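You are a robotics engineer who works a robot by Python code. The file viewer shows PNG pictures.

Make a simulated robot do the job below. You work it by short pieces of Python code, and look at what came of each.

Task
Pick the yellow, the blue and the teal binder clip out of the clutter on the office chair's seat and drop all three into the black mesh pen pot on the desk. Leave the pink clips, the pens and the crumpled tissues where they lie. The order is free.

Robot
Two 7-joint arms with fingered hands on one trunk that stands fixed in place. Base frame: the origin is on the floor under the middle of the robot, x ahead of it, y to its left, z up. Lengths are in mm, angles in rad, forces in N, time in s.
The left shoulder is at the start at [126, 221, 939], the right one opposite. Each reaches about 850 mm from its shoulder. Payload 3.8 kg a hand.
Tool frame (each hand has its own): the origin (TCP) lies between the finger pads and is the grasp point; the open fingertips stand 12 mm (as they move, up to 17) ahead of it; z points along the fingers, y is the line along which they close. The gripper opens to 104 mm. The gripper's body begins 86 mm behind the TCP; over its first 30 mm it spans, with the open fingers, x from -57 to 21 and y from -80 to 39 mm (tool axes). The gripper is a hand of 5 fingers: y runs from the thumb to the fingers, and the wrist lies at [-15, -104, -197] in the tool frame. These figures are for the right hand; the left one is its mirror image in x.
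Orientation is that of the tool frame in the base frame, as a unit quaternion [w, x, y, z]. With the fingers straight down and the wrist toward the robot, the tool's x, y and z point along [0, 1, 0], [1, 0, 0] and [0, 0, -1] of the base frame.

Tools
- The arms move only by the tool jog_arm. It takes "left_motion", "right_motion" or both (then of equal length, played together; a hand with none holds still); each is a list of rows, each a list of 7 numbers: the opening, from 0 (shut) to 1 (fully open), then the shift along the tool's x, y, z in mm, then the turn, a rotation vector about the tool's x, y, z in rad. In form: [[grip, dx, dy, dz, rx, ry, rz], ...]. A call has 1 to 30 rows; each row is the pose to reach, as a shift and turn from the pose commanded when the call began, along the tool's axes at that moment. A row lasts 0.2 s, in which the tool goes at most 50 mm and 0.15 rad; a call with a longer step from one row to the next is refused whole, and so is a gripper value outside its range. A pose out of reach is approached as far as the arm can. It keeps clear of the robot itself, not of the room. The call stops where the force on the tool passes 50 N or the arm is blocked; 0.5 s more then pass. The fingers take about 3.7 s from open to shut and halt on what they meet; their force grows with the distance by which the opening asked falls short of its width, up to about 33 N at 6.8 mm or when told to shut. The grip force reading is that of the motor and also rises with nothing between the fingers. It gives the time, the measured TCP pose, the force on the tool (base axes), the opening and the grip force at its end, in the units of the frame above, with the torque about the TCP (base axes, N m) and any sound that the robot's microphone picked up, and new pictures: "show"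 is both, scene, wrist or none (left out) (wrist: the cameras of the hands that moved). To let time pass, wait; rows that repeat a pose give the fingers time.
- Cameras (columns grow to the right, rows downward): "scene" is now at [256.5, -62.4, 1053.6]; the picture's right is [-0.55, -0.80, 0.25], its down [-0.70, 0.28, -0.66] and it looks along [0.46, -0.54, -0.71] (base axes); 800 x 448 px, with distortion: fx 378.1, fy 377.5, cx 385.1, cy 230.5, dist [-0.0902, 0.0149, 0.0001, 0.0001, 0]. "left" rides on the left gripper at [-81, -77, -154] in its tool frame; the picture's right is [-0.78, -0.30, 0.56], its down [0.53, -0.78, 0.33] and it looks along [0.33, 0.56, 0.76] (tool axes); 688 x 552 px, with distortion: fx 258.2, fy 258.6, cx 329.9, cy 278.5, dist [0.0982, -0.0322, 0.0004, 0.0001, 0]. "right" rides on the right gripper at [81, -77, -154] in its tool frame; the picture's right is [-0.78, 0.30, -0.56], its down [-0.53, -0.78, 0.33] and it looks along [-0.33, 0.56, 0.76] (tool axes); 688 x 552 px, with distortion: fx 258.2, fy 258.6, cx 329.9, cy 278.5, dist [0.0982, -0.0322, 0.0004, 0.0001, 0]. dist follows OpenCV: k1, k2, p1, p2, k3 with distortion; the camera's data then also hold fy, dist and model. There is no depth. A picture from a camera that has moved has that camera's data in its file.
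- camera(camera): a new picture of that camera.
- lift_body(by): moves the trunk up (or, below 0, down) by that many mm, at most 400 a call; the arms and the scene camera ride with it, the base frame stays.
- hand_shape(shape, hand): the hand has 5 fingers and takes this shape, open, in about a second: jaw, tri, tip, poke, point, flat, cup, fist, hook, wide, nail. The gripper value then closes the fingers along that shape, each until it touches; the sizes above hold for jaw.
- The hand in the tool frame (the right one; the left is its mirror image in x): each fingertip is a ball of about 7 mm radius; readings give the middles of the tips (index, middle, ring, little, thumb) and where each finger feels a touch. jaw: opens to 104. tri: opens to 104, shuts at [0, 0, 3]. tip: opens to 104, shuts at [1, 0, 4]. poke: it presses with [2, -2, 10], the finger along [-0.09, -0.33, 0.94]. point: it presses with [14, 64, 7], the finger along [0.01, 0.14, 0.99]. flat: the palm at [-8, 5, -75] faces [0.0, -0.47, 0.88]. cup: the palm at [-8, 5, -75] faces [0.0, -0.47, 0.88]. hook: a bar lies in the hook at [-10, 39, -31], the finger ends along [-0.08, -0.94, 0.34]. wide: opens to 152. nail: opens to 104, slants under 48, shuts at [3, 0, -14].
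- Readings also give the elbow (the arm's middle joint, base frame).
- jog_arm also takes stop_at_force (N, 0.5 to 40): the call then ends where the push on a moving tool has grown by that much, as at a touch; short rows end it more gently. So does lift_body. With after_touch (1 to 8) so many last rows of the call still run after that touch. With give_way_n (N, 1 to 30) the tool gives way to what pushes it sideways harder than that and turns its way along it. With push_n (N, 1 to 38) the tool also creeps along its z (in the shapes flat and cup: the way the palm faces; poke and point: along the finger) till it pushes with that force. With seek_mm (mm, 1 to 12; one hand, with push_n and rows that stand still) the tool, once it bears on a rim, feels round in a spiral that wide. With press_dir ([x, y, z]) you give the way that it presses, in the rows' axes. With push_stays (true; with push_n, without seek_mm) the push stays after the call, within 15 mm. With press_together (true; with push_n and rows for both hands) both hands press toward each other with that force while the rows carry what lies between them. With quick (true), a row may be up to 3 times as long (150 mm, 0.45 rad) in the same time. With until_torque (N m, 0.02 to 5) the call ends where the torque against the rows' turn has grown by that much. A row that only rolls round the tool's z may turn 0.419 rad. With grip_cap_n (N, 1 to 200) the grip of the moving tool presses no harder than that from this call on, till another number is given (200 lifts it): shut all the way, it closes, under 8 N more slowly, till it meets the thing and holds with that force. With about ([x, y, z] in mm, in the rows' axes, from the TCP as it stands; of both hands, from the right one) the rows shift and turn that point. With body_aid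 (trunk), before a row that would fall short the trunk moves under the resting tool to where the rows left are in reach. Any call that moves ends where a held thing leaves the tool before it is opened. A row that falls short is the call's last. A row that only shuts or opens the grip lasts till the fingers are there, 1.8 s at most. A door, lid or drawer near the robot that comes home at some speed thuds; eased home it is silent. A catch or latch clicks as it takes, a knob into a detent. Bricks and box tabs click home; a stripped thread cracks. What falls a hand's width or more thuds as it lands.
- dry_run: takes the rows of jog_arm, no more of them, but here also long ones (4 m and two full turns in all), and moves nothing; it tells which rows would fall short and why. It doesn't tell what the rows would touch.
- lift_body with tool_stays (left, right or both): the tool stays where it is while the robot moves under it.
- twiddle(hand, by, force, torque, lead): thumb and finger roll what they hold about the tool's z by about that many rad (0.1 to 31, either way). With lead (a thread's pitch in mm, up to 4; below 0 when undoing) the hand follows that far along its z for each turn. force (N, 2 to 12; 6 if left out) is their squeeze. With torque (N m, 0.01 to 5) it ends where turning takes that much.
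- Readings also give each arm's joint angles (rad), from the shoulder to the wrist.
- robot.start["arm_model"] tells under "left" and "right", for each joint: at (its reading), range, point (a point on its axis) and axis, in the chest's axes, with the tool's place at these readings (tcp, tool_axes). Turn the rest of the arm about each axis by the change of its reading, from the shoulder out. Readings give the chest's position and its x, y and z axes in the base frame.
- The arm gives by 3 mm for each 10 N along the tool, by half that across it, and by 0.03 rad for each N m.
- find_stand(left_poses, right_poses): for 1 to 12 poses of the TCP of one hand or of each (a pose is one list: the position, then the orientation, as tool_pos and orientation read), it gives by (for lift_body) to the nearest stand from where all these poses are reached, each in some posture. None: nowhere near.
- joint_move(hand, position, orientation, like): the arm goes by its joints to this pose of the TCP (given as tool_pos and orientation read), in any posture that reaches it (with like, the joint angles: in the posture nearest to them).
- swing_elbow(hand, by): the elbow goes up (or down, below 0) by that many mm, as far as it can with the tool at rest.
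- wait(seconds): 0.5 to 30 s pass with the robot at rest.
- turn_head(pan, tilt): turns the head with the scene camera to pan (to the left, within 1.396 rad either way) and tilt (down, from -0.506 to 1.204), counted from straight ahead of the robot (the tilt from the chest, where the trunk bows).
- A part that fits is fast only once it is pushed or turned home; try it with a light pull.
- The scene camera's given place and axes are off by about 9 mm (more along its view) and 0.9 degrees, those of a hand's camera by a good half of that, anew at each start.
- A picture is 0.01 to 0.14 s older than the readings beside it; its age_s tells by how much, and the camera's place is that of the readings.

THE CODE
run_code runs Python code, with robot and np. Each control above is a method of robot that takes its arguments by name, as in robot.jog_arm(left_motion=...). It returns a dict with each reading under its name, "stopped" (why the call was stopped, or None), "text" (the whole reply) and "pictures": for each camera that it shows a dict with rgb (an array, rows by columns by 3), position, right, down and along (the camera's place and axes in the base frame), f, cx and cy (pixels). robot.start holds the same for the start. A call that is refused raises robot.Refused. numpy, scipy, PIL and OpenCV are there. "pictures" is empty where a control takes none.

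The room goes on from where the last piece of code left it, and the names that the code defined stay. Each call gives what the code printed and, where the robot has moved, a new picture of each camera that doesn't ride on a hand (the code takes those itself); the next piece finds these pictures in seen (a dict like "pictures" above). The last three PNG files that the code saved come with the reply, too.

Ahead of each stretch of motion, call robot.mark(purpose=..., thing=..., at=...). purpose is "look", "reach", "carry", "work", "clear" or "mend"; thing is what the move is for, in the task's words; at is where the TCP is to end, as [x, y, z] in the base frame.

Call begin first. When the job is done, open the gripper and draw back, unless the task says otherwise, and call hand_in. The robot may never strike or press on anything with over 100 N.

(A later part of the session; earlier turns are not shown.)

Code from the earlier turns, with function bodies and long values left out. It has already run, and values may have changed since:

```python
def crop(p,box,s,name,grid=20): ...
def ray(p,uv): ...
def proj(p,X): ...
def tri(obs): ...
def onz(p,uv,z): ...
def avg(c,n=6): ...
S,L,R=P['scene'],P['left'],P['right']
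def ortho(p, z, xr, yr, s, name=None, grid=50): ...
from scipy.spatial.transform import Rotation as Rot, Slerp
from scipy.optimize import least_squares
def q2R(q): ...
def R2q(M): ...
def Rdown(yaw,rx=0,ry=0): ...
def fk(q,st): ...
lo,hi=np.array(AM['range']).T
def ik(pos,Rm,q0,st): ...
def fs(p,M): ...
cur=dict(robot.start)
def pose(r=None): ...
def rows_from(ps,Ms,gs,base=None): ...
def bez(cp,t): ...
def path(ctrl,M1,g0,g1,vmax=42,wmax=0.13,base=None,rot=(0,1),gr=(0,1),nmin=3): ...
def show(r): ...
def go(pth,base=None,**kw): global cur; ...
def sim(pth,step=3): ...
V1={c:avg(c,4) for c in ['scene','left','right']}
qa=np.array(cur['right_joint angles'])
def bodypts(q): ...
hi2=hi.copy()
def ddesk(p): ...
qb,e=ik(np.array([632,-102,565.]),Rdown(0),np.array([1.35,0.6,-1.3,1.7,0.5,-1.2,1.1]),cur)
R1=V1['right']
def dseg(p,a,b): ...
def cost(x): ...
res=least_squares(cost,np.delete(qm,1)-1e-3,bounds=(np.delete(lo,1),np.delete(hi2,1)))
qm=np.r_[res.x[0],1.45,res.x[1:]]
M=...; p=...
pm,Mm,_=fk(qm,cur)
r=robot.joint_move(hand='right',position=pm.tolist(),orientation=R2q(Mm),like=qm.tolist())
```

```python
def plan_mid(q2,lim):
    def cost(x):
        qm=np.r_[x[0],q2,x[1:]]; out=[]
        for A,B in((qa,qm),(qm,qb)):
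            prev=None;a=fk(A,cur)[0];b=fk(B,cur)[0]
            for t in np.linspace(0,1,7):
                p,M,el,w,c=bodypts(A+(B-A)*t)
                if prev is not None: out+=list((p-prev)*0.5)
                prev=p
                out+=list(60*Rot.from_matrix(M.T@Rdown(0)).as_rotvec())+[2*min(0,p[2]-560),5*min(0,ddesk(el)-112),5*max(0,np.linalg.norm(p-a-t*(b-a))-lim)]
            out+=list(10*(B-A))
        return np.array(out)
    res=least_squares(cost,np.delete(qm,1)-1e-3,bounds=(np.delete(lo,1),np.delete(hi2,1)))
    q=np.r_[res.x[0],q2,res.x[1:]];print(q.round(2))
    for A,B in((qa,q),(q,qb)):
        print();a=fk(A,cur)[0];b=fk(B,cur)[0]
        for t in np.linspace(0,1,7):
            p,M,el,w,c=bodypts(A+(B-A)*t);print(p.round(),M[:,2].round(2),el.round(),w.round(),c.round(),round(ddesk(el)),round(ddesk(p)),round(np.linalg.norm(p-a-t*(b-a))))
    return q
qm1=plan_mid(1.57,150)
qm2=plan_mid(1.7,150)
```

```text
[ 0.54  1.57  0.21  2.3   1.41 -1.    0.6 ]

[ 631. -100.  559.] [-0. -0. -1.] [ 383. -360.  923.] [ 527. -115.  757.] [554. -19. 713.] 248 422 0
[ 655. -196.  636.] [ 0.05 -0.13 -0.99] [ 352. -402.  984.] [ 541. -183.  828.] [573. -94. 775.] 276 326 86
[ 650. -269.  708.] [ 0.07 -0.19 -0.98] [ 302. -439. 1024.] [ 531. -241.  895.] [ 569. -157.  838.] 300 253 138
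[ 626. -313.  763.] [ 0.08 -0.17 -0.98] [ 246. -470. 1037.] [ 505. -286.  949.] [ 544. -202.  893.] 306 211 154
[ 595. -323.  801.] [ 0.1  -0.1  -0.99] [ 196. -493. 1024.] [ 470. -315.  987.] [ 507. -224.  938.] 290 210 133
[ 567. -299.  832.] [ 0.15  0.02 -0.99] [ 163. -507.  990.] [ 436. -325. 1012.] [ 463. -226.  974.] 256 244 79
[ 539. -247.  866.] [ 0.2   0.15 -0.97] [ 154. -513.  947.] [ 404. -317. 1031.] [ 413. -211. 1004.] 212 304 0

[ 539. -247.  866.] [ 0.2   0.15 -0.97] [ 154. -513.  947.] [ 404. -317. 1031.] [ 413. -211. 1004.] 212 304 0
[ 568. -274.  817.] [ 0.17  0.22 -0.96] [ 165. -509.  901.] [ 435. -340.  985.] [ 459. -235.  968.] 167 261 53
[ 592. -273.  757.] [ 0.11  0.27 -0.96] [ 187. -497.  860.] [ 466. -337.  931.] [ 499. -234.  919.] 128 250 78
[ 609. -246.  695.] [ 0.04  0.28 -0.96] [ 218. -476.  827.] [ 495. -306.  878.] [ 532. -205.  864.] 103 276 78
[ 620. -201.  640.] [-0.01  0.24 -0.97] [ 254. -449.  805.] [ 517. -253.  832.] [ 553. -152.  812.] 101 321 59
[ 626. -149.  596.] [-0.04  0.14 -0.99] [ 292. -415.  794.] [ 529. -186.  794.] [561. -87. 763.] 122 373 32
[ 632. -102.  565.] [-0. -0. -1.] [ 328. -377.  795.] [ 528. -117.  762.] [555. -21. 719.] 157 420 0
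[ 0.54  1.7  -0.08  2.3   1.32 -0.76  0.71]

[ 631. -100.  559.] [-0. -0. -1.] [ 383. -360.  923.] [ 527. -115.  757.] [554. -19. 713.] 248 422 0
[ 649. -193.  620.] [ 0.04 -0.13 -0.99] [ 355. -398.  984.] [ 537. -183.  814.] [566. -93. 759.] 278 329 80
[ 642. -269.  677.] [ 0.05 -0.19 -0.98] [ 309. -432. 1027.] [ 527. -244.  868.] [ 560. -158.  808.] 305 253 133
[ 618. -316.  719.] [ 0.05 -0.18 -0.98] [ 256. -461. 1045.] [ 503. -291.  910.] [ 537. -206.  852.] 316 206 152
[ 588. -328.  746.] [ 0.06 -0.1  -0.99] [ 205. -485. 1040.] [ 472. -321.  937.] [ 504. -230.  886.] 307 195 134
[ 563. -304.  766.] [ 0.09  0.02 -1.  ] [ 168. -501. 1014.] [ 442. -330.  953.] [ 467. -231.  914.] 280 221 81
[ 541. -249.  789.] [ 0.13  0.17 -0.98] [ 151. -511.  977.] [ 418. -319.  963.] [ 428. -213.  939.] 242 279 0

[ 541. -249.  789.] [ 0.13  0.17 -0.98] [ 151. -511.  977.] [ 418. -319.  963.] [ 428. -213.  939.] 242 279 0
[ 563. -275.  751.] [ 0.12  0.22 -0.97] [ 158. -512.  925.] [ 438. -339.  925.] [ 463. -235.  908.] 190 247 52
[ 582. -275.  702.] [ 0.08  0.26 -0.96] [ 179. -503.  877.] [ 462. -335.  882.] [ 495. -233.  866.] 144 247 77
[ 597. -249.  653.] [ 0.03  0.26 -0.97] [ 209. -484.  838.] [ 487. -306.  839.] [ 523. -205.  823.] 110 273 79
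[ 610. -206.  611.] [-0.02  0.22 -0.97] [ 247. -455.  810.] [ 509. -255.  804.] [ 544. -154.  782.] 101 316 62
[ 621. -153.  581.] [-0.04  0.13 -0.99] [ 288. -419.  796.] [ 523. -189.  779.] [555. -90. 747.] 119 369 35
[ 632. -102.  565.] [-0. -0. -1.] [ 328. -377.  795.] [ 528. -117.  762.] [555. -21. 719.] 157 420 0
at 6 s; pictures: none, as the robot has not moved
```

```python
robot.mark(purpose='mend',thing='yellow binder clip',at=[632,-102,565])
qm=qm2
pm,Mm,_=fk(qm,cur)
r=robot.joint_move(hand='right',position=pm.tolist(),orientation=R2q(Mm),like=qm.tolist());cur.update(r);show(r)
V2={c:avg(c,4) for c in ['right']}; V2['st']=dict(cur)
crop(V2['right'],(0,0,688,552),2,'a.png',50)
```

```text
time_s: 9.2
right_tool_pos: [540.4, -248.9, 788.9]
right_orientation: [-0.003, 0.622, 0.776, 0.107]
right_force: [0.2, -0.3, 0.7]
right_torque: [-0.01, 0.04, -0.04]
right_finger_gap: 51.1
right_finger_force: 0.1
right_shape: tip
right_fingertips: [[-0.5, 32.6, 4.0], [-9.0, -3.9, -47.7], [-24.6, -6.9, -55.5], [-36.9, -8.5, -62.1], [0.0, -33.1, 3.2]]
right_joint angles: [0.546, 1.688, -0.073, 2.302, 1.318, -0.777, 0.71]
right_elbow: [153.6, -512.2, 975.3]
trunk travel left (down, up): [-52.0, 404.0]
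chest position: [90.3, 0.4, 954.1]
chest axes: [[0.9106, 0.0, -0.4132], [0.0, 1.0, 0.0001], [0.4132, -0.0001, 0.9106]]
head pan, tilt: [-0.649, 0.475]
at 9 s; pictures: scene, a.png
```

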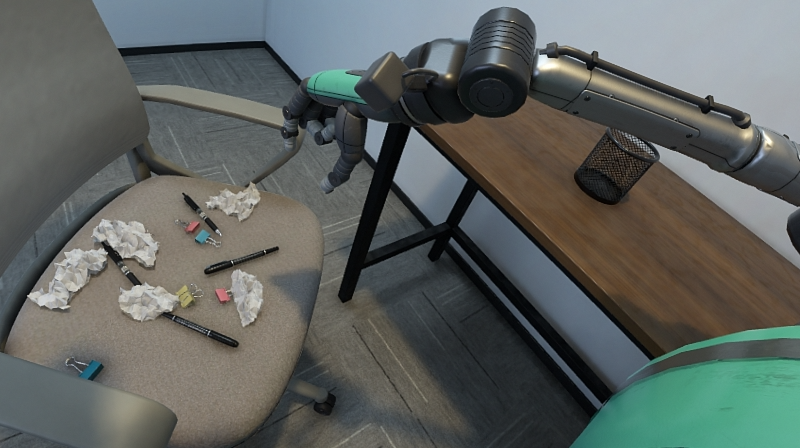

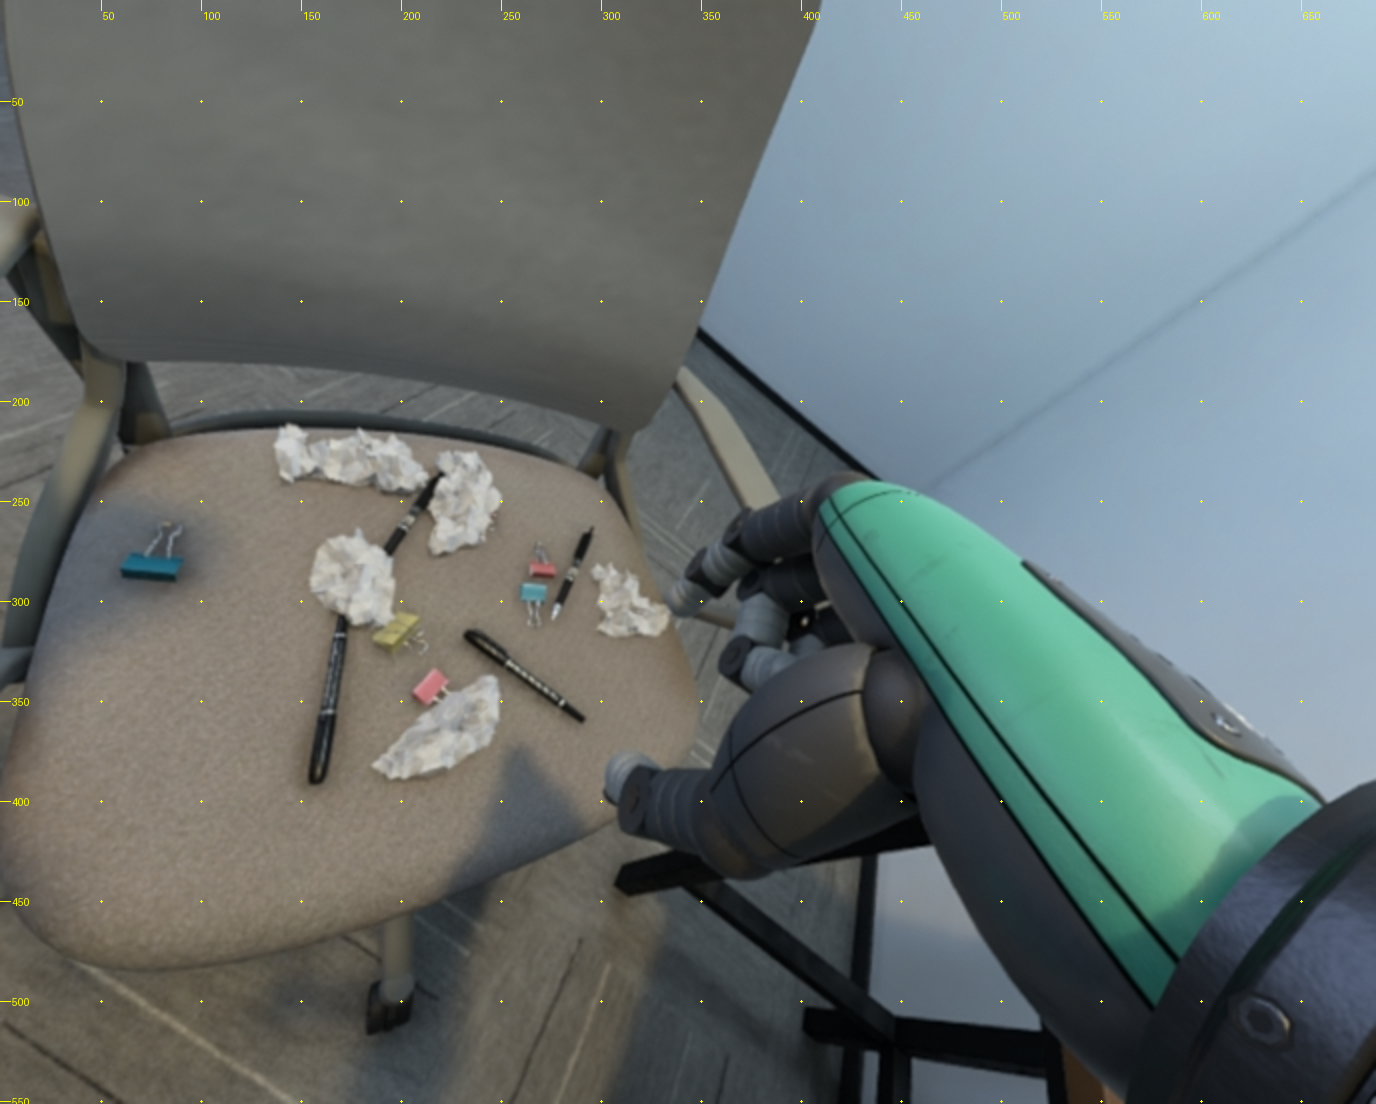

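```python
R2=V2['right']; V2['scene']=avg('scene',4); V2['left']=avg('left',4)
crop(R2,(140,220,360,420),6,'a.png',10)
crop(R1,(220,200,400,550),4,'b.png',10)
crop(V2['scene'],(260,90,380,210),8,'c.png',10)
p,M=pose()
print(proj(V2['scene'],[p+M@np.array(t) for t in cur['right_fingertips']]))
```

```text
[[300.74337786 144.74521711]
 [343.12295752 129.55888365]
 [357.89583228 123.63419333]
 [368.97928337 118.30447605]
 [336.52667573 184.40545425]]
at 9 s; pictures: a.png, b.png, c.png
```

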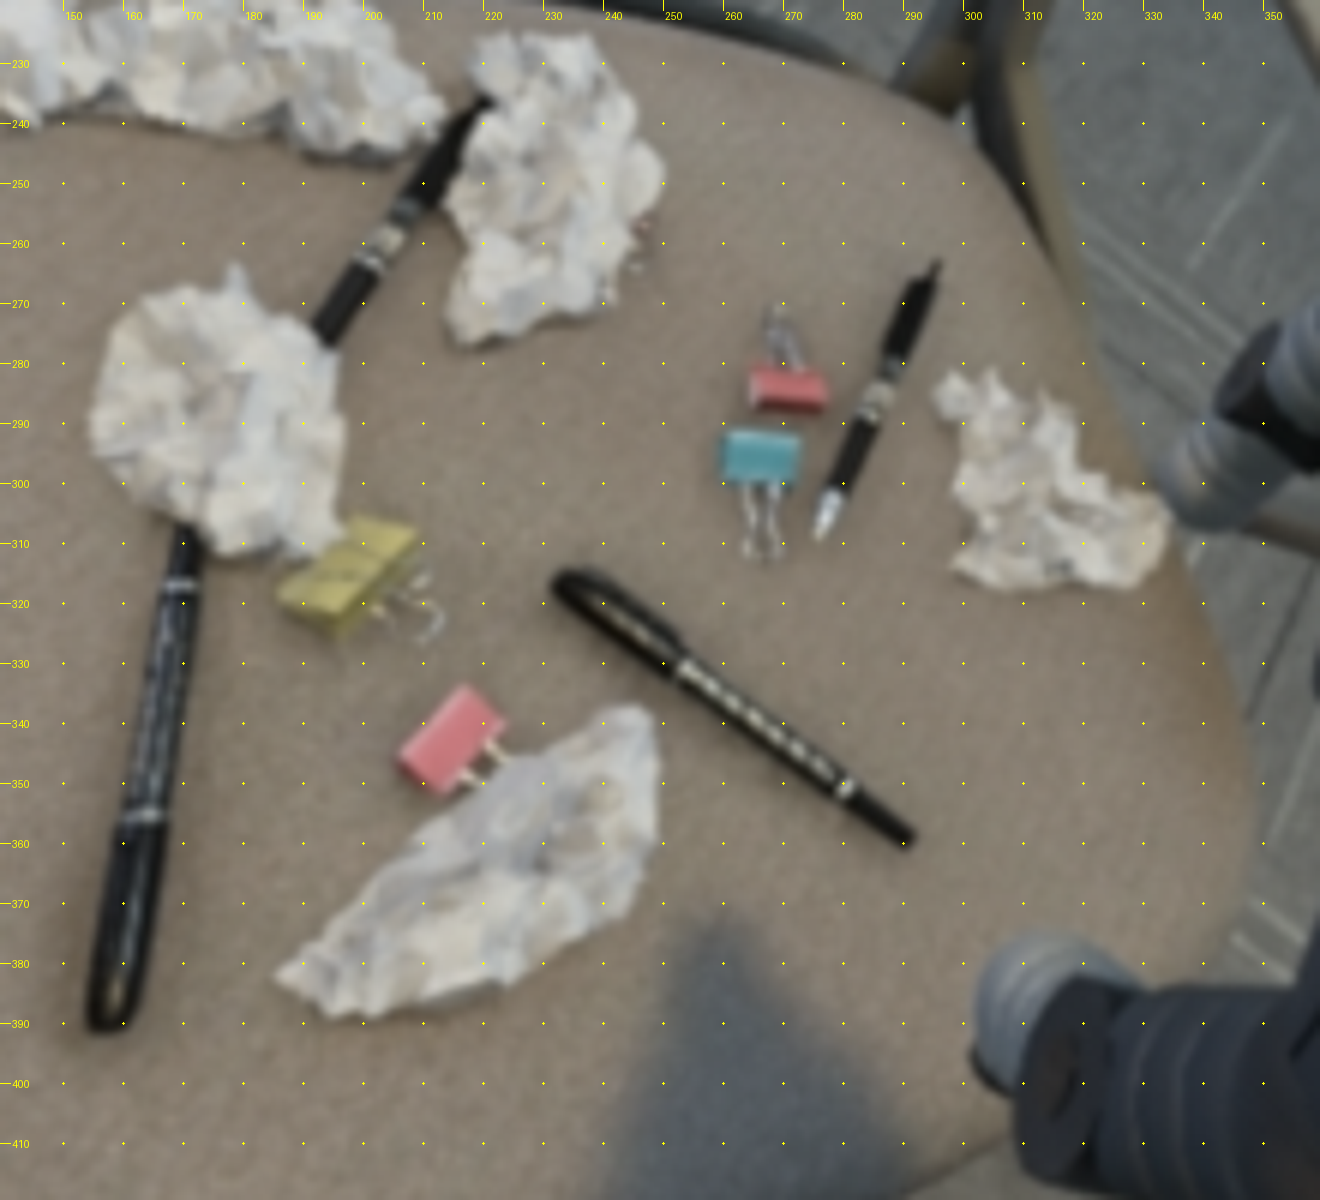

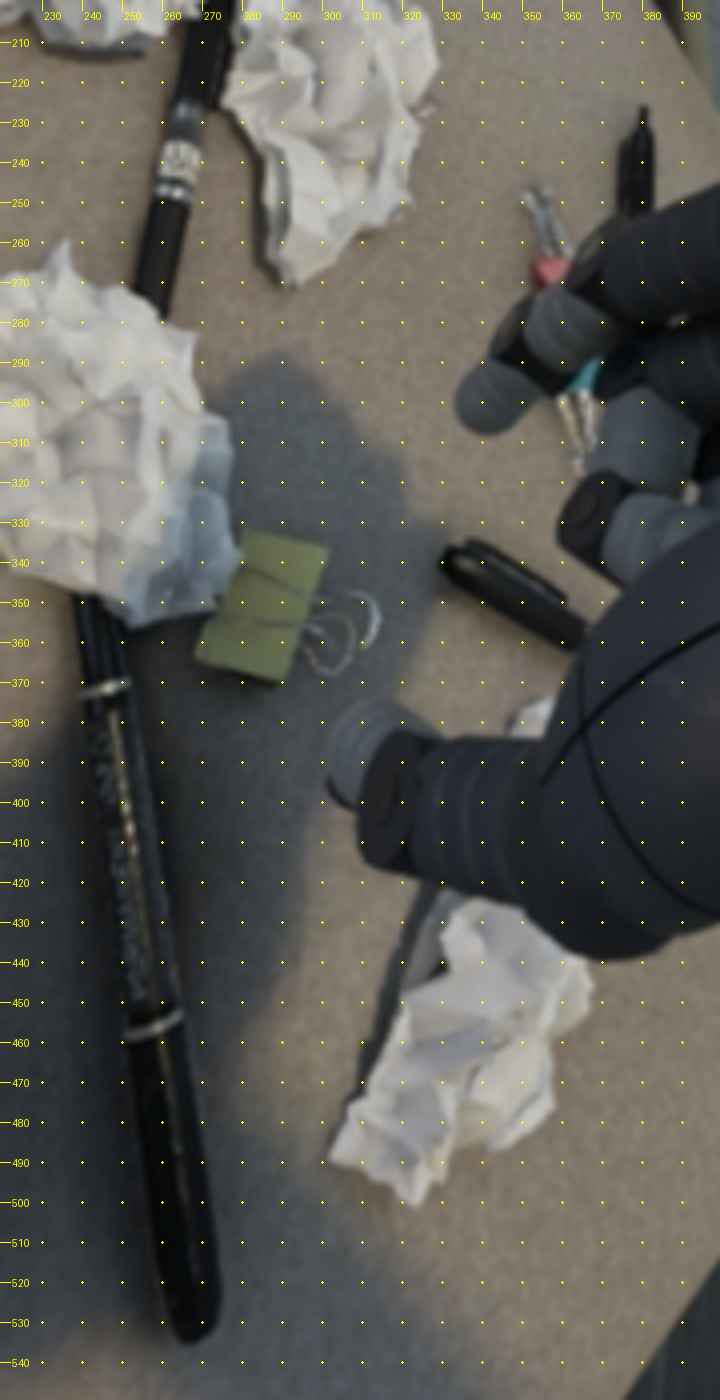

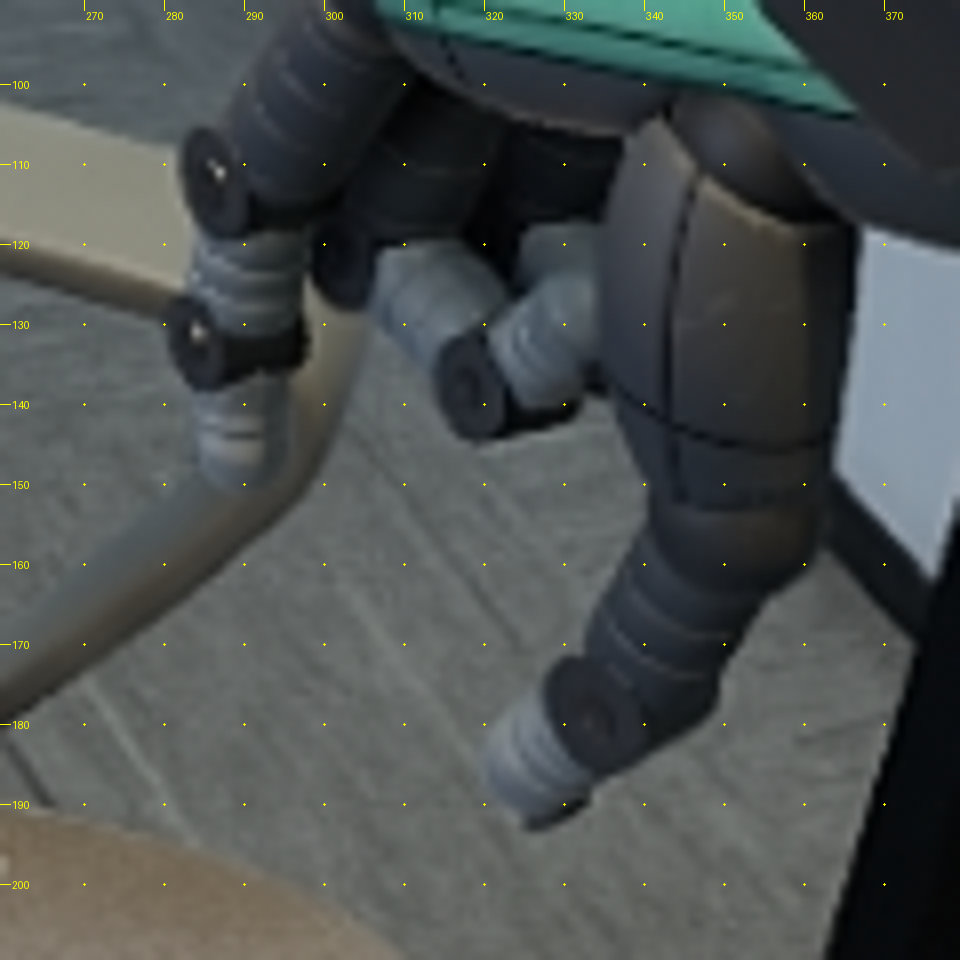

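```python
VIEW={'S':(S,'scene'),'L':(L,'left'),'R':(R,'right'),'R1':(R1,'right'),'R2':(R2,'right'),'S2':(V2['scene'],'scene')}
OB={
'penCring1':dict(S=(173.3,318.3),L=(458.7,324.8),R1=(246,371.3),R2=(169.5,316.7)),
'penCring2':dict(S=(208.8,333.3),L=(484.7,334.7),R=(111,251.7),R1=(258,455.7),R2=(163.7,355)),
'penCend':dict(S=(238,345),L=(507.7,343.3),R=(112.8,272),R1=(268,534),R2=(157.3,391)),
'penDring':dict(S=(127,272.8),L=(423.5,299),R1=(262.5,247.3),R2=(201.3,263.3)),
'penA_end':dict(S=(182.7,193.7),L=(437.5,238),R=(212,188),R1=(380.3,226),R2=(295.7,262.8)),
'penA_tip':dict(S=(221.5,236.5),L=(473.5,263.5),R=(196,223),R2=(275.5,309.7)),
'penB_1':dict(S=(204.3,272.5),L=(469,292.3),R=(159.5,227.8),R1=(330,338),R2=(231.7,316)),
'penB_2':dict(S=(278.3,248.5),L=(522.7,266),R=(211.3,258),R2=(291.3,359.7)),
'y_lipnear':dict(S=(183.5,308.5),L=(463,317.8),R=(122.3,228.7),R1=(268,364),R2=(185.5,318.7)),
'y_lipfar':dict(S=(175.7,293.5),L=(455.3,308.3),R1=(280.7,331.3),R2=(198.5,305.7)),
'y_topfar':dict(S=(185,285.5),L=(460.5,304.2),R1=(301.7,336.3),R2=(209,307.7)),
'y_topnear':dict(S=(192,299.7),R1=(289.5,369.3),R2=(196,320.5)),
'y_botnear':dict(S=(195.3,303),L=(469,313.7),R2=(195.5,325.5)),
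'blue':dict(S=(202.3,237.5),L=(460.3,267.5),R=(187,213),R2=(266.3,295.7)),
'pink1':dict(S=(192.2,227.7),L=(451.3,261.5),R=(190.3,204.6),R2=(270.8,284.3)),
'pink2':dict(S=(222.5,296),L=(486.5,308.2),R=(148.5,245.5),R2=(214.6,342.7)),
'teal':dict(L=(424,355.5),R=(29.3,201.5),R2=(75,283)),
'corner':dict(S=(265,42),L=(452,17),R=(393,173),R1=(467,178)),
'armrear':dict(L=(391,187),R=(240,115),S=(138,88),R1=(478,88),R2=(340,182)),
}
def tipw(st,i):
    p,M=pose(st);return p+M@np.array(st['right_fingertips'][i])
KN=[('R1',tipw(V1['st'],0),(341.7,299.8),1.5),('R1',tipw(V1['st'],4),(313.5,387.5),2.5),('S2',tipw(V2['st'],0),(289.8,145),1.5),('S2',tipw(V2['st'],4),(326.5,186),1.5)]
CAMS=['scene','left','right']
def corr(p,o):
    Rm=np.array([p['right'],p['down'],p['along']]).T
    q=dict(p);q['position']=np.array(p['position'])+Rm@o[:3];R2_=Rm@Rot.from_rotvec(o[3:]/1000).as_matrix()
    q['right'],q['down'],q['along']=R2_.T;return q
def BA():
    global OFF,PT
    names=list(OB)
    X0=np.array([tri([(VIEW[v][0],u) for v,u in OB[k].items()])[0] for k in names])
    def f(x,verbose=False):
        off={c:x[6*i:6*i+6] for i,c in enumerate(CAMS)};X=x[18:].reshape(-1,3)
        W={v:corr(p,off[c]) for v,(p,c) in VIEW.items()};out=[]
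        for k,Xk in zip(names,X):
            e=[proj(W[v],Xk)[0]-u for v,u in OB[k].items()]
            if verbose: print(k,Xk.round(1),np.linalg.norm(e,axis=1).round(1))
            out+=list(np.ravel(e)/(1.5 if k in('corner','armrear') else 0.5))
        for v,Xk,u,s in KN:
            e=proj(W[v],Xk)[0]-u;out+=list(e/s)
            if verbose: print(v,e.round(1))
        for c,(a,b) in zip(CAMS,[(7,10),(4,6),(4,6)]): out+=list(off[c][:3]/a)+list(off[c][3:]/b)
        return np.array(out)
    r=least_squares(f,np.r_[np.zeros(18),X0.ravel()],loss='soft_l1',f_scale=2);f(r.x,True)
    OFF={c:r.x[6*i:6*i+6] for i,c in enumerate(CAMS)};PT=dict(zip(names,r.x[18:].reshape(-1,3)))
    print({c:o.round(1).tolist() for c,o in OFF.items()})
BA()
```

```text
penCring1 [605.7 -79.9 473.6] [0.7 0.2 0.4 0.1]
penCring2 [ 557.3 -118.6  473.6] [0.3 0.2 0.1 0.1 0.5]
penCend [ 519.  -149.   472.5] [0.8 0.2 0.4 0.6 0.2]
penDring [719.1 -37.3 472.2] [0.6 0.5 0.1 0.7]
penA_end [ 875.7 -170.6  470.6] [0.2 0.1 0.7 0.3 0.2]
penA_tip [ 739.3 -203.1  469.4] [0.1 0.6 0.6 1. ]
penB_1 [ 671.8 -149.1  469.3] [0.5 0.5 0.5 0.2 0.8]
penB_2 [ 670.2 -286.7  472.2] [0.2 0.3 0.3 0.2]
y_lipnear [620.2 -97.7 466.1] [0.3 0.5 0.2 0.2 0.3]
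y_lipfar [651.8 -95.2 467.2] [0.1 0.4 0.4 0.8]
y_topfar [ 652.9 -112.6  480. ] [0.3 0.9 0.5 0.2]
y_topnear [ 621.5 -113.9  479.8] [0.1 0.3 0.5]
y_botnear [ 620.2 -117.3  469.1] [0.2 0.5 0.3]
blue [ 749.8 -170.6  470.5] [0.2 0.1 0.5 0.2]
pink1 [ 780.8 -161.4  469.2] [0.  0.  0.1 0.1]
pink2 [ 614.4 -160.2  470.4] [0.2 0.2 0.1 0.1]
teal [572.3  45.1 466.7] [0.4 0.2 0.3]
corner [ 2482.1 -1028.2    45.2] [0.6 1.1 2.1 0.1]
armrear [1012.3 -143.4  631.8] [3.1 3.1 1.  9.  3.8]
R1 [-0.8 -0.5]
R1 [-1.9 -0.5]
S2 [ 1.3 -0.3]
S2 [ 0.9 -1.2]
{'scene': [7.1, -2.5, 6.3, -4.1, 3.8, 6.3], 'left': [2.0, -1.9, -1.1, 3.2, 2.1, -6.0], 'right': [-2.6, -3.9, 10.5, 2.5, 3.8, -6.5]}
at 9 s; pictures: none, as the robot has not moved
```

```python
tgt=np.array([636.5,-110.5,530.])
qb,e=ik(tgt,Rdown(3.5),qb,cur)
qn=np.array(cur['right_joint angles']);ok=True
for t in np.linspace(0,1,9):
    p,M,el,w,c=bodypts(qn+(qb-qn)*t);print(p.round(),el.round(),round(ddesk(el)));ok&=ddesk(el)>90 and p[2]>520
if ok:
    robot.mark(purpose='reach',thing='yellow binder clip',at=[636.5,-110.5,476])
    r=robot.joint_move(hand='right',position=tgt.tolist(),orientation=R2q(Rdown(3.5)),like=qb.tolist());cur.update(r);show(r)
    V3={c:avg(c,4) for c in ['scene','left','right']}; V3['st']=dict(cur)
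    crop(V3['right'],(0,0,688,552),2,'a.png',50)
    crop(V3['right'],(230,270,380,420),8,'b.png',10)
    crop(V3['scene'],(120,220,280,360),8,'c.png',10)
```

```text
[ 541. -248.  789.] [ 152. -511.  973.] 238
[ 562. -272.  760.] [ 157. -513.  935.] 200
[ 578. -281.  723.] [ 168. -508.  898.] 163
[ 592. -275.  682.] [ 186. -498.  864.] 131
[ 604. -255.  641.] [ 209. -483.  835.] 108
[ 613. -224.  603.] [ 236. -463.  813.] 98
[ 621. -187.  571.] [ 265. -438.  797.] 105
[ 628. -148.  546.] [ 294. -410.  789.] 125
[ 636. -110.  530.] [ 323. -378.  788.] 153
time_s: 11.6
right_tool_pos: [635.8, -110.0, 530.7]
right_orientation: [0.0, 0.685, 0.728, -0.002]
right_force: [-0.2, 0.3, 0.5]
right_torque: [-0.01, 0.0, 0.04]
right_finger_gap: 51.1
right_finger_force: 0.2
right_shape: tip
right_fingertips: [[-0.5, 32.6, 4.0], [-9.0, -3.9, -47.7], [-24.6, -6.9, -55.5], [-36.9, -8.5, -62.1], [0.0, -33.1, 3.2]]
right_joint angles: [1.265, 0.649, -1.248, 1.637, 0.45, -1.075, 1.033]
right_elbow: [318.1, -373.9, 780.9]
trunk travel left (down, up): [-52.0, 404.0]
chest position: [89.9, -0.4, 954.3]
chest axes: [[0.9112, 0.0, -0.412], [0.0, 1.0, 0.0001], [0.412, -0.0001, 0.9112]]
head pan, tilt: [-0.649, 0.475]
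at 12 s; pictures: scene, a.png, b.png, c.png
```

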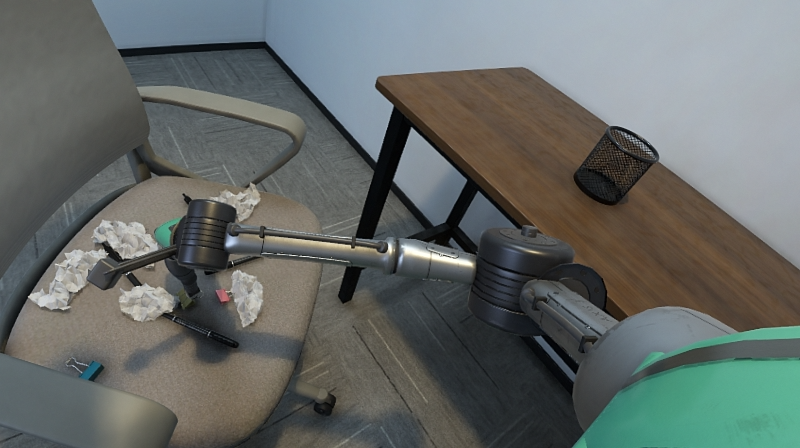

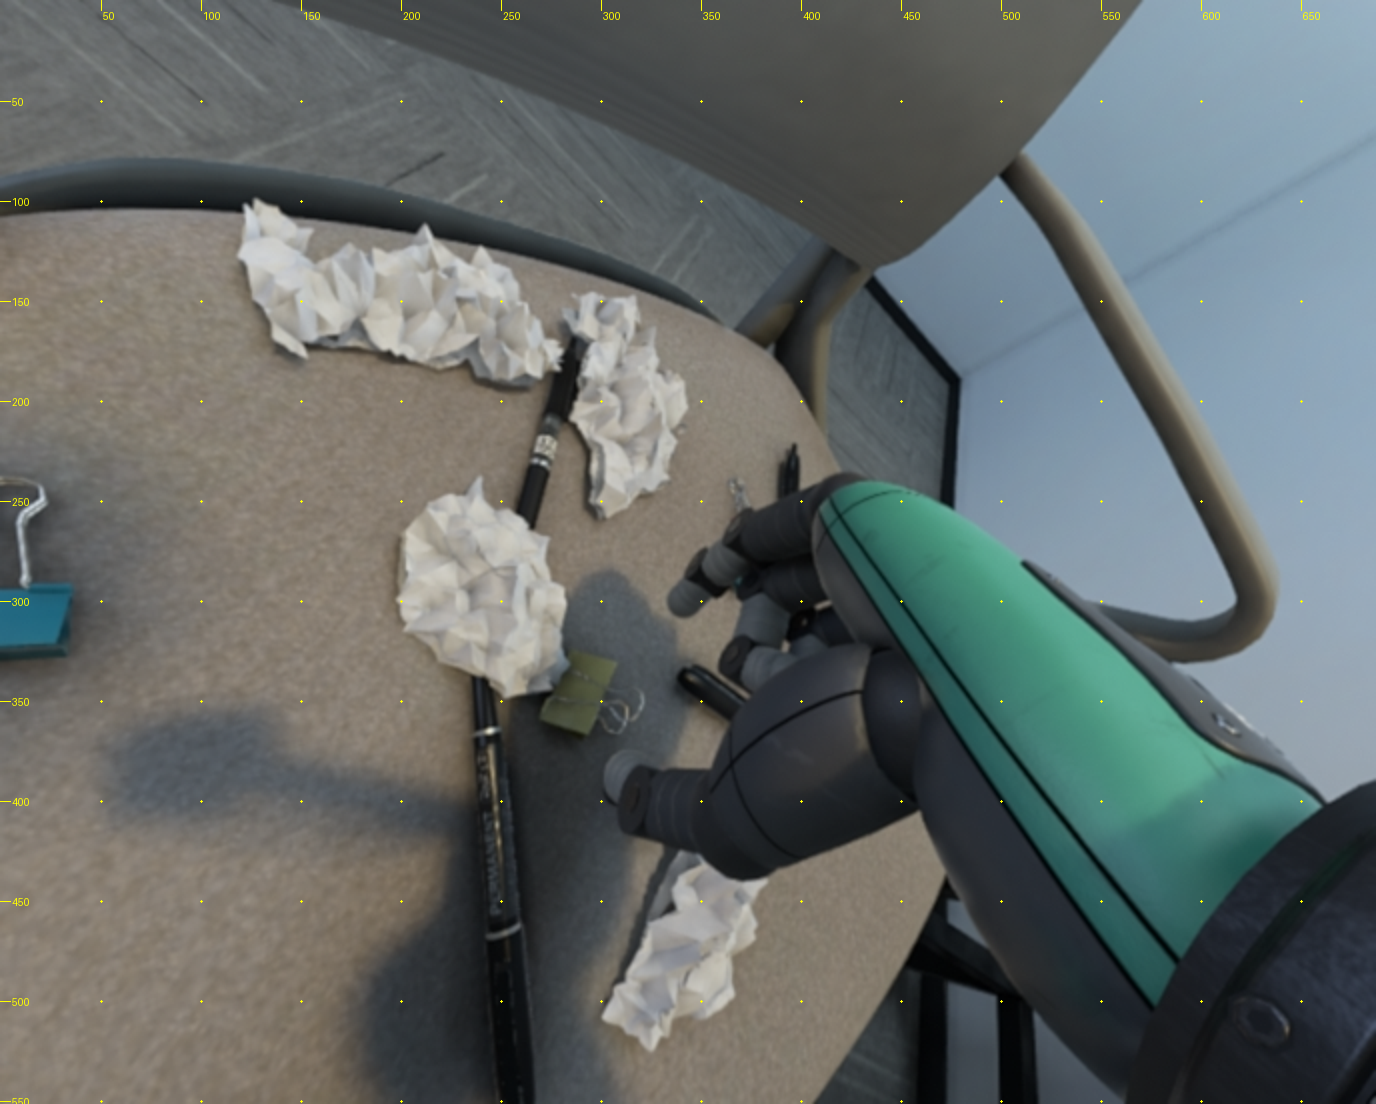

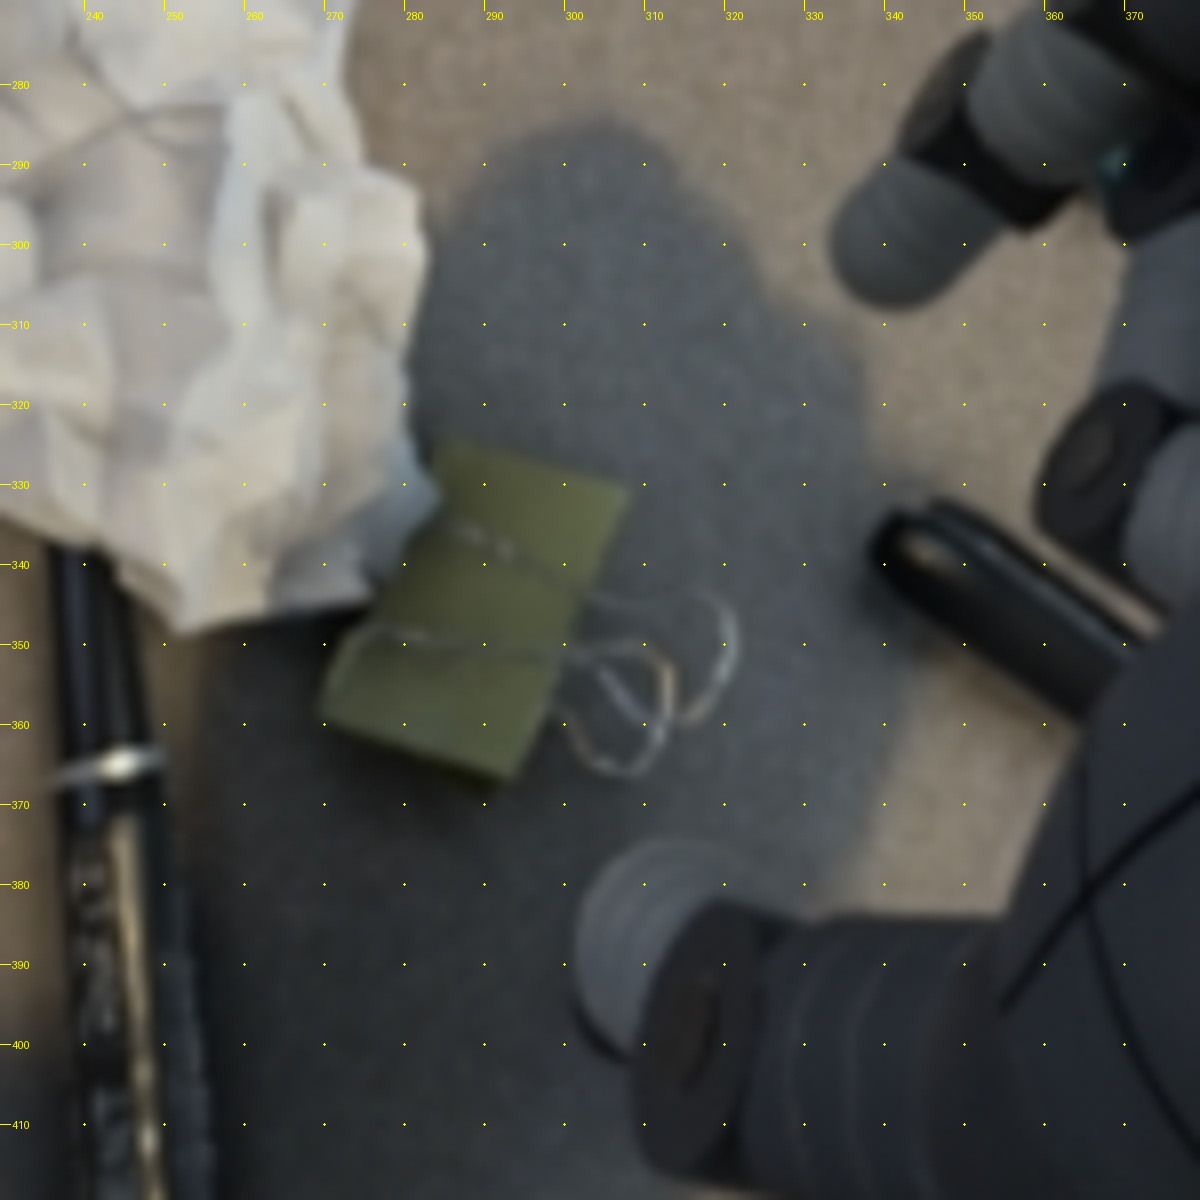

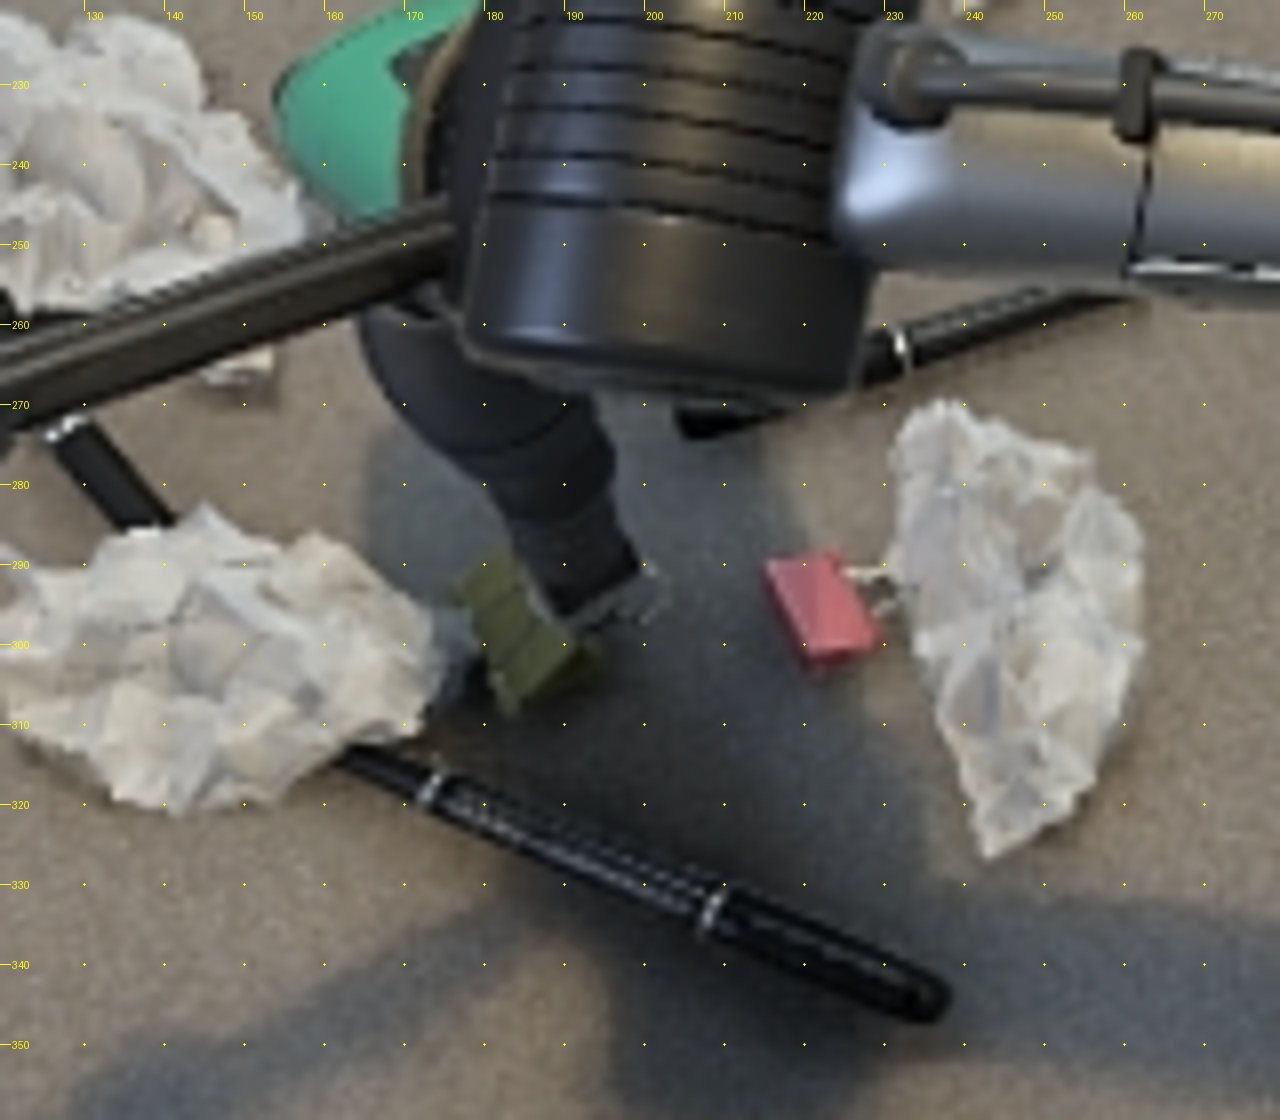

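```python
R3=V3['right'];VIEW['R3']=(R3,'right')
new=dict(y_lipnear=(269.3,358.7),y_lipfar=(285,323.7),y_topfar=(308.3,330.3),y_topnear=(293.3,366.7),penCring1=(243.3,365),penCring2=(251.5,466),penB_1=(338.7,336.5),penDring=(269.8,230.3),penA_end=(396.5,221.3),corner=(480,188))
for k,u in new.items():
    print(k,proj(corr(R3,OFF['right']),PT[k])[0].round(1),u);OB[k]['R3']=u
OB.pop('armrear')
OB['t_lipR']=dict(R1=(65.3,322.3),R3=(35.5,291.5),R2=(91,277.5))
BA()
# pot rim: fit a circle to the rim in two views
Sc=corr(S,OFF['scene']);Rc=corr(R,OFF['right'])
rimS=[(606.5,131),(613,127),(626,130.8),(640,137.8),(652,147.5),(656.8,157),(651,160.8),(637,157),(625,150.7),(613,140.7)]
rimR=[(389.7,440),(392,456),(398,471),(410,479),(419,474.5),(424.5,463),(425.5,448),(423,433),(416,421.5),(391,430)]
def f(x):
    return [np.linalg.norm((lambda o,d:o+d*(x[2]-o[2])/d[2])(*ray(c,u))[:2]-x[:2])-x[3] for c,us in((Sc,rimS),(Rc,rimR)) for u in us]
r=least_squares(f,[389,-730,830,42]);print(r.x.round(1),np.round(r.fun,1))
print(tri([(Sc,(631.5,144)),(Rc,(407.3,448))]),tri([(Sc,(597,186)),(Rc,(373,440))]),tri([(Sc,(377,78)),(corr(L,OFF['left']),(621,82)),(Rc,(343,239))]))
```

```text
y_lipnear [270.4 359. ] (269.3, 358.7)
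y_lipfar [286.2 323.8] (285, 323.7)
y_topfar [309.3 330.6] (308.3, 330.3)
y_topnear [294.8 365.8] (293.3, 366.7)
penCring1 [244.6 364.6] (243.3, 365)
penCring2 [253.1 464.9] (251.5, 466)
penB_1 [340.3 335.6] (338.7, 336.5)
penDring [271.1 230.1] (269.8, 230.3)
penA_end [397.6 221.4] (396.5, 221.3)
corner [480.5 189.6] (480, 188)
penCring1 [604.9 -80.8 472.5] [0.8 0.2 0.9 0.1 0.3]
penCring2 [ 556.2 -119.3  472.9] [0.3 0.2 0.1 0.6 0.7 0.7]
penCend [ 518.  -149.7  471.9] [0.8 0.1 0.3 0.4 0.2]
penDring [718.6 -38.6 470.7] [0.6 0.6 0.7 0.7 0.4]
penA_end [ 875.1 -172.5  467.9] [0.1 0.1 0.7 0.6 0.2 0.4]
penA_tip [ 738.2 -204.5  467.7] [0.2 0.7 0.5 1.1]
penB_1 [ 670.5 -150.2  467.6] [0.7 0.6 0.3 0.8 0.6 0.9]
penB_2 [ 668.6 -287.8  471. ] [0.2 0.2 0.2 0.1]
y_lipnear [619.5 -98.6 464.9] [0.4 0.6 0.2 0.4 0.3 0.4]
y_lipfar [651.1 -96.2 465.7] [0.1 0.5 0.8 0.8 0.4]
y_topfar [ 652.2 -113.6  478.6] [0.4 0.9 0.8 0.3 0.3]
y_topnear [ 620.4 -114.8  478.8] [0.2 0.3 0.7 0.7]
y_botnear [ 619.2 -118.2  468. ] [0.1 0.5 0.3]
blue [ 748.9 -172.   468.6] [0.1 0.1 0.5 0.2]
pink1 [ 780.1 -162.9  467. ] [0.1 0.1 0.1 0.1]
pink2 [ 613.2 -161.1  469.4] [0.2 0.2 0.1 0.1]
teal [571.8  44.1 466.7] [0.3 0.2 0.2]
corner [ 2495.7 -1042.4    30.2] [0.7 0.9 1.6 0.6 1.1]
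t_lipR [588.4  36.2 473.2] [0.8 0.4 0.8]
R1 [-1.6 -2.5]
R1 [-2.8 -2.3]
S2 [ 0.9 -0.7]
S2 [ 0.6 -1.4]
{'scene': [5.8, -3.7, 6.0, -7.6, 7.7, 5.9], 'left': [2.4, -2.0, -1.3, 3.6, 3.6, -3.6], 'right': [-1.4, -3.1, 11.6, -1.5, 1.4, -2.8]}
[ 390.4 -725.5  835.9   43.2] [ 2.7  1.  -1.3  1.   1.3 -1.6 -2.1 -1.   1.2  1.2 -0.6 -1.2  0.9  1.7
  1.4  0.7 -0.9 -0.7 -2.9 -0.8]
(array([ 387.7, -723.2,  835.8]), [3.6, 3.6]) (array([ 390. , -734.9,  740.6]), [3.1, 3.1]) (array([ 783. , -524.5,  736. ]), [2.1, 1.4, 3.5])
at 12 s; pictures: none, as the robot has not moved
```

```python
def descend(tgt,M1,g0,g1,force=2.5):
    p0,M0=pose();tgt=np.array(tgt,float);D=np.linalg.norm(tgt-p0)
    rem=[0,1.2,2.5,4,6,8.5,12,16]
    while rem[-1]+5<D-1: rem.append(rem[-1]+5)
    rem=np.array([x for x in rem[::-1] if x<D-0.5]);s=1-rem/D;w=np.clip(s/0.7,0,1)
    rv=Rot.from_matrix(M0.T@M1).as_rotvec()
    ps=[np.r_[p0[:2]+(tgt-p0)[:2]*b,p0[2]+(tgt-p0)[2]*a] for a,b in zip(s,w)]
    return go((ps,[M0@Rot.from_rotvec(rv*b).as_matrix() for b in w],g0+(g1-g0)*w),stop_at_force=force)
robot.mark(purpose='reach',thing='yellow binder clip',at=[636,-111,475])
r=descend([636,-111.2,475],Rdown(3.5),0.5,0.45)
A=avg('right',4);crop(A,(250,260,400,410),8,'a.png',10)
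print(proj(corr(A,OFF['right']),[PT[k] for k in ['y_lipnear','y_lipfar','y_topfar','y_topnear']]))
```

```text
time_s: 15.3
right_tool_pos: [638.1, -110.9, 476.7]
right_orientation: [0.0, 0.685, 0.728, -0.001]
right_force: [-0.9, -1.2, 1.5]
right_torque: [0.01, -0.04, 0.0]
right_finger_gap: 47.5
right_finger_force: 0.1
right_shape: tip
right_fingertips: [[-0.7, 29.4, 3.5], [-9.0, -3.9, -47.7], [-24.6, -6.9, -55.5], [-36.9, -8.5, -62.1], [0.4, -31.9, 3.2]]
right_touch: [[2.6, 32.4, 12.4], -, -, -, -]
right_joint angles: [1.197, 0.59, -1.262, 1.499, 0.372, -0.962, 1.047]
right_elbow: [311.7, -361.6, 759.2]
right joints allow a turn about the tool's z of: [1.745, -0.698]
trunk travel left (down, up): [-52.0, 404.0]
chest position: [89.6, -0.3, 954.3]
chest axes: [[0.9113, 0.0, -0.4117], [0.0, 1.0, 0.0], [0.4117, 0.0, 0.9113]]
head pan, tilt: [-0.649, 0.475]
stopped in row 15 (right hand): the force on the tool changed by as much as was asked; the commanded pose now lies on the row's line, as far along as the tool got
[[297.44499893 354.59915298]
 [313.77549151 312.34291019]
 [342.77228204 320.28847215]
 [328.59438045 363.81486444]]
at 15 s; pictures: scene, a.png
```

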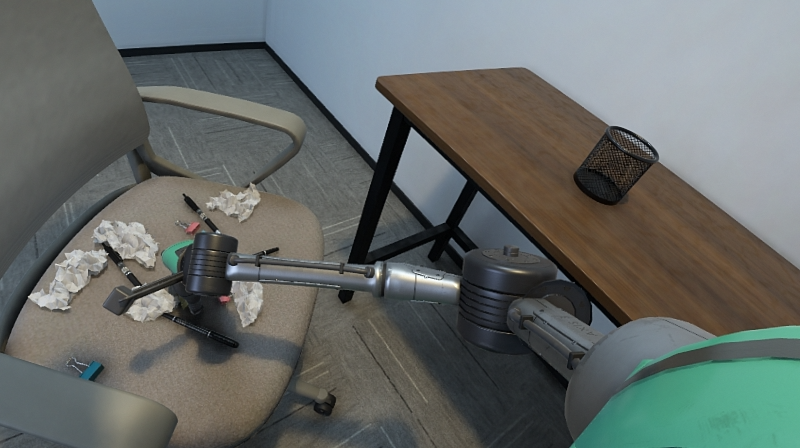

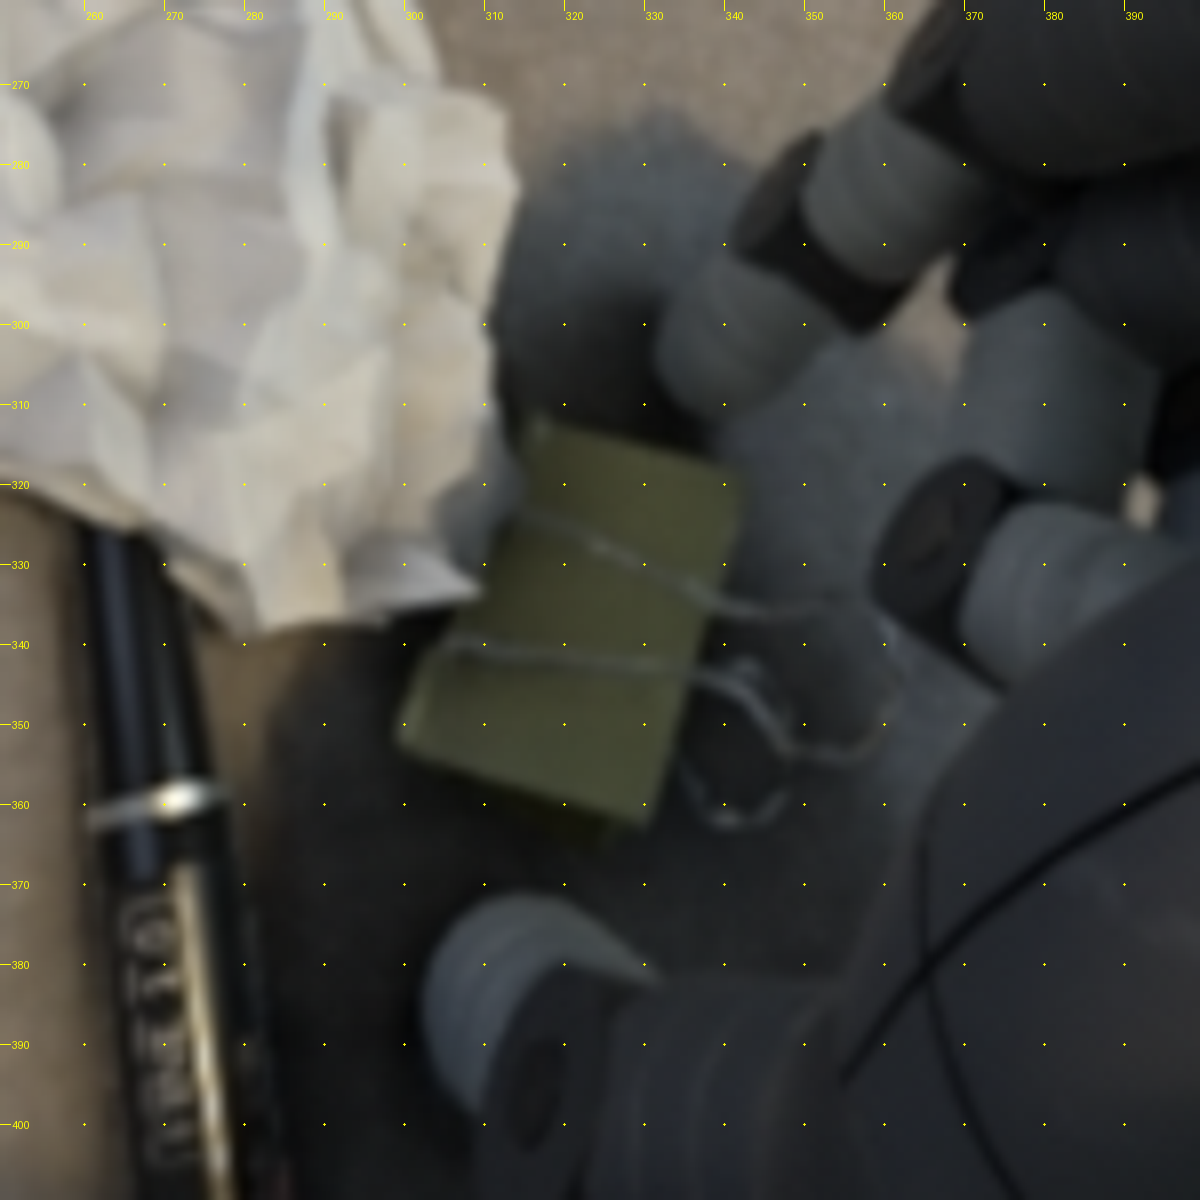

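```python
def jog(rows,**kw):
    r=robot.jog_arm(right_motion=rows,**kw);cur.update(r);show(r);return r
r=jog([[0,0,0,-0.4,0,0,0]]*2,grip_cap_n=10)
A=avg('right',4);crop(A,(250,260,400,410),8,'a.png',10)
```

```text
time_s: 17.2
right_tool_pos: [636.4, -112.0, 477.1]
right_orientation: [0.0, 0.685, 0.729, 0.002]
right_force: [1.0, 0.3, 2.1]
right_torque: [-0.02, -0.01, -0.01]
right_finger_gap: 23.0
right_finger_force: 10.0
right_shape: tip
right_fingertips: [[-0.8, 17.3, 4.0], [-9.6, -2.1, -54.5], [-24.7, -7.8, -62.9], [-35.8, -8.5, -68.1], [-0.1, -21.9, 3.1]]
right_touch: [[0.8, 15.7, 3.9], -, -, -, [0.2, -17.5, 1.9]]
right_joint angles: [1.194, 0.597, -1.262, 1.508, 0.368, -0.962, 1.051]
right_elbow: [313.1, -363.4, 760.4]
right joints allow a turn about the tool's z of: [1.745, -0.698]
trunk travel left (down, up): [-52.0, 404.0]
chest position: [89.7, -0.3, 954.3]
chest axes: [[0.9113, 0.0, -0.4117], [0.0, 1.0, 0.0], [0.4117, 0.0, 0.9113]]
head pan, tilt: [-0.649, 0.475]
at 17 s; pictures: scene, a.png
```

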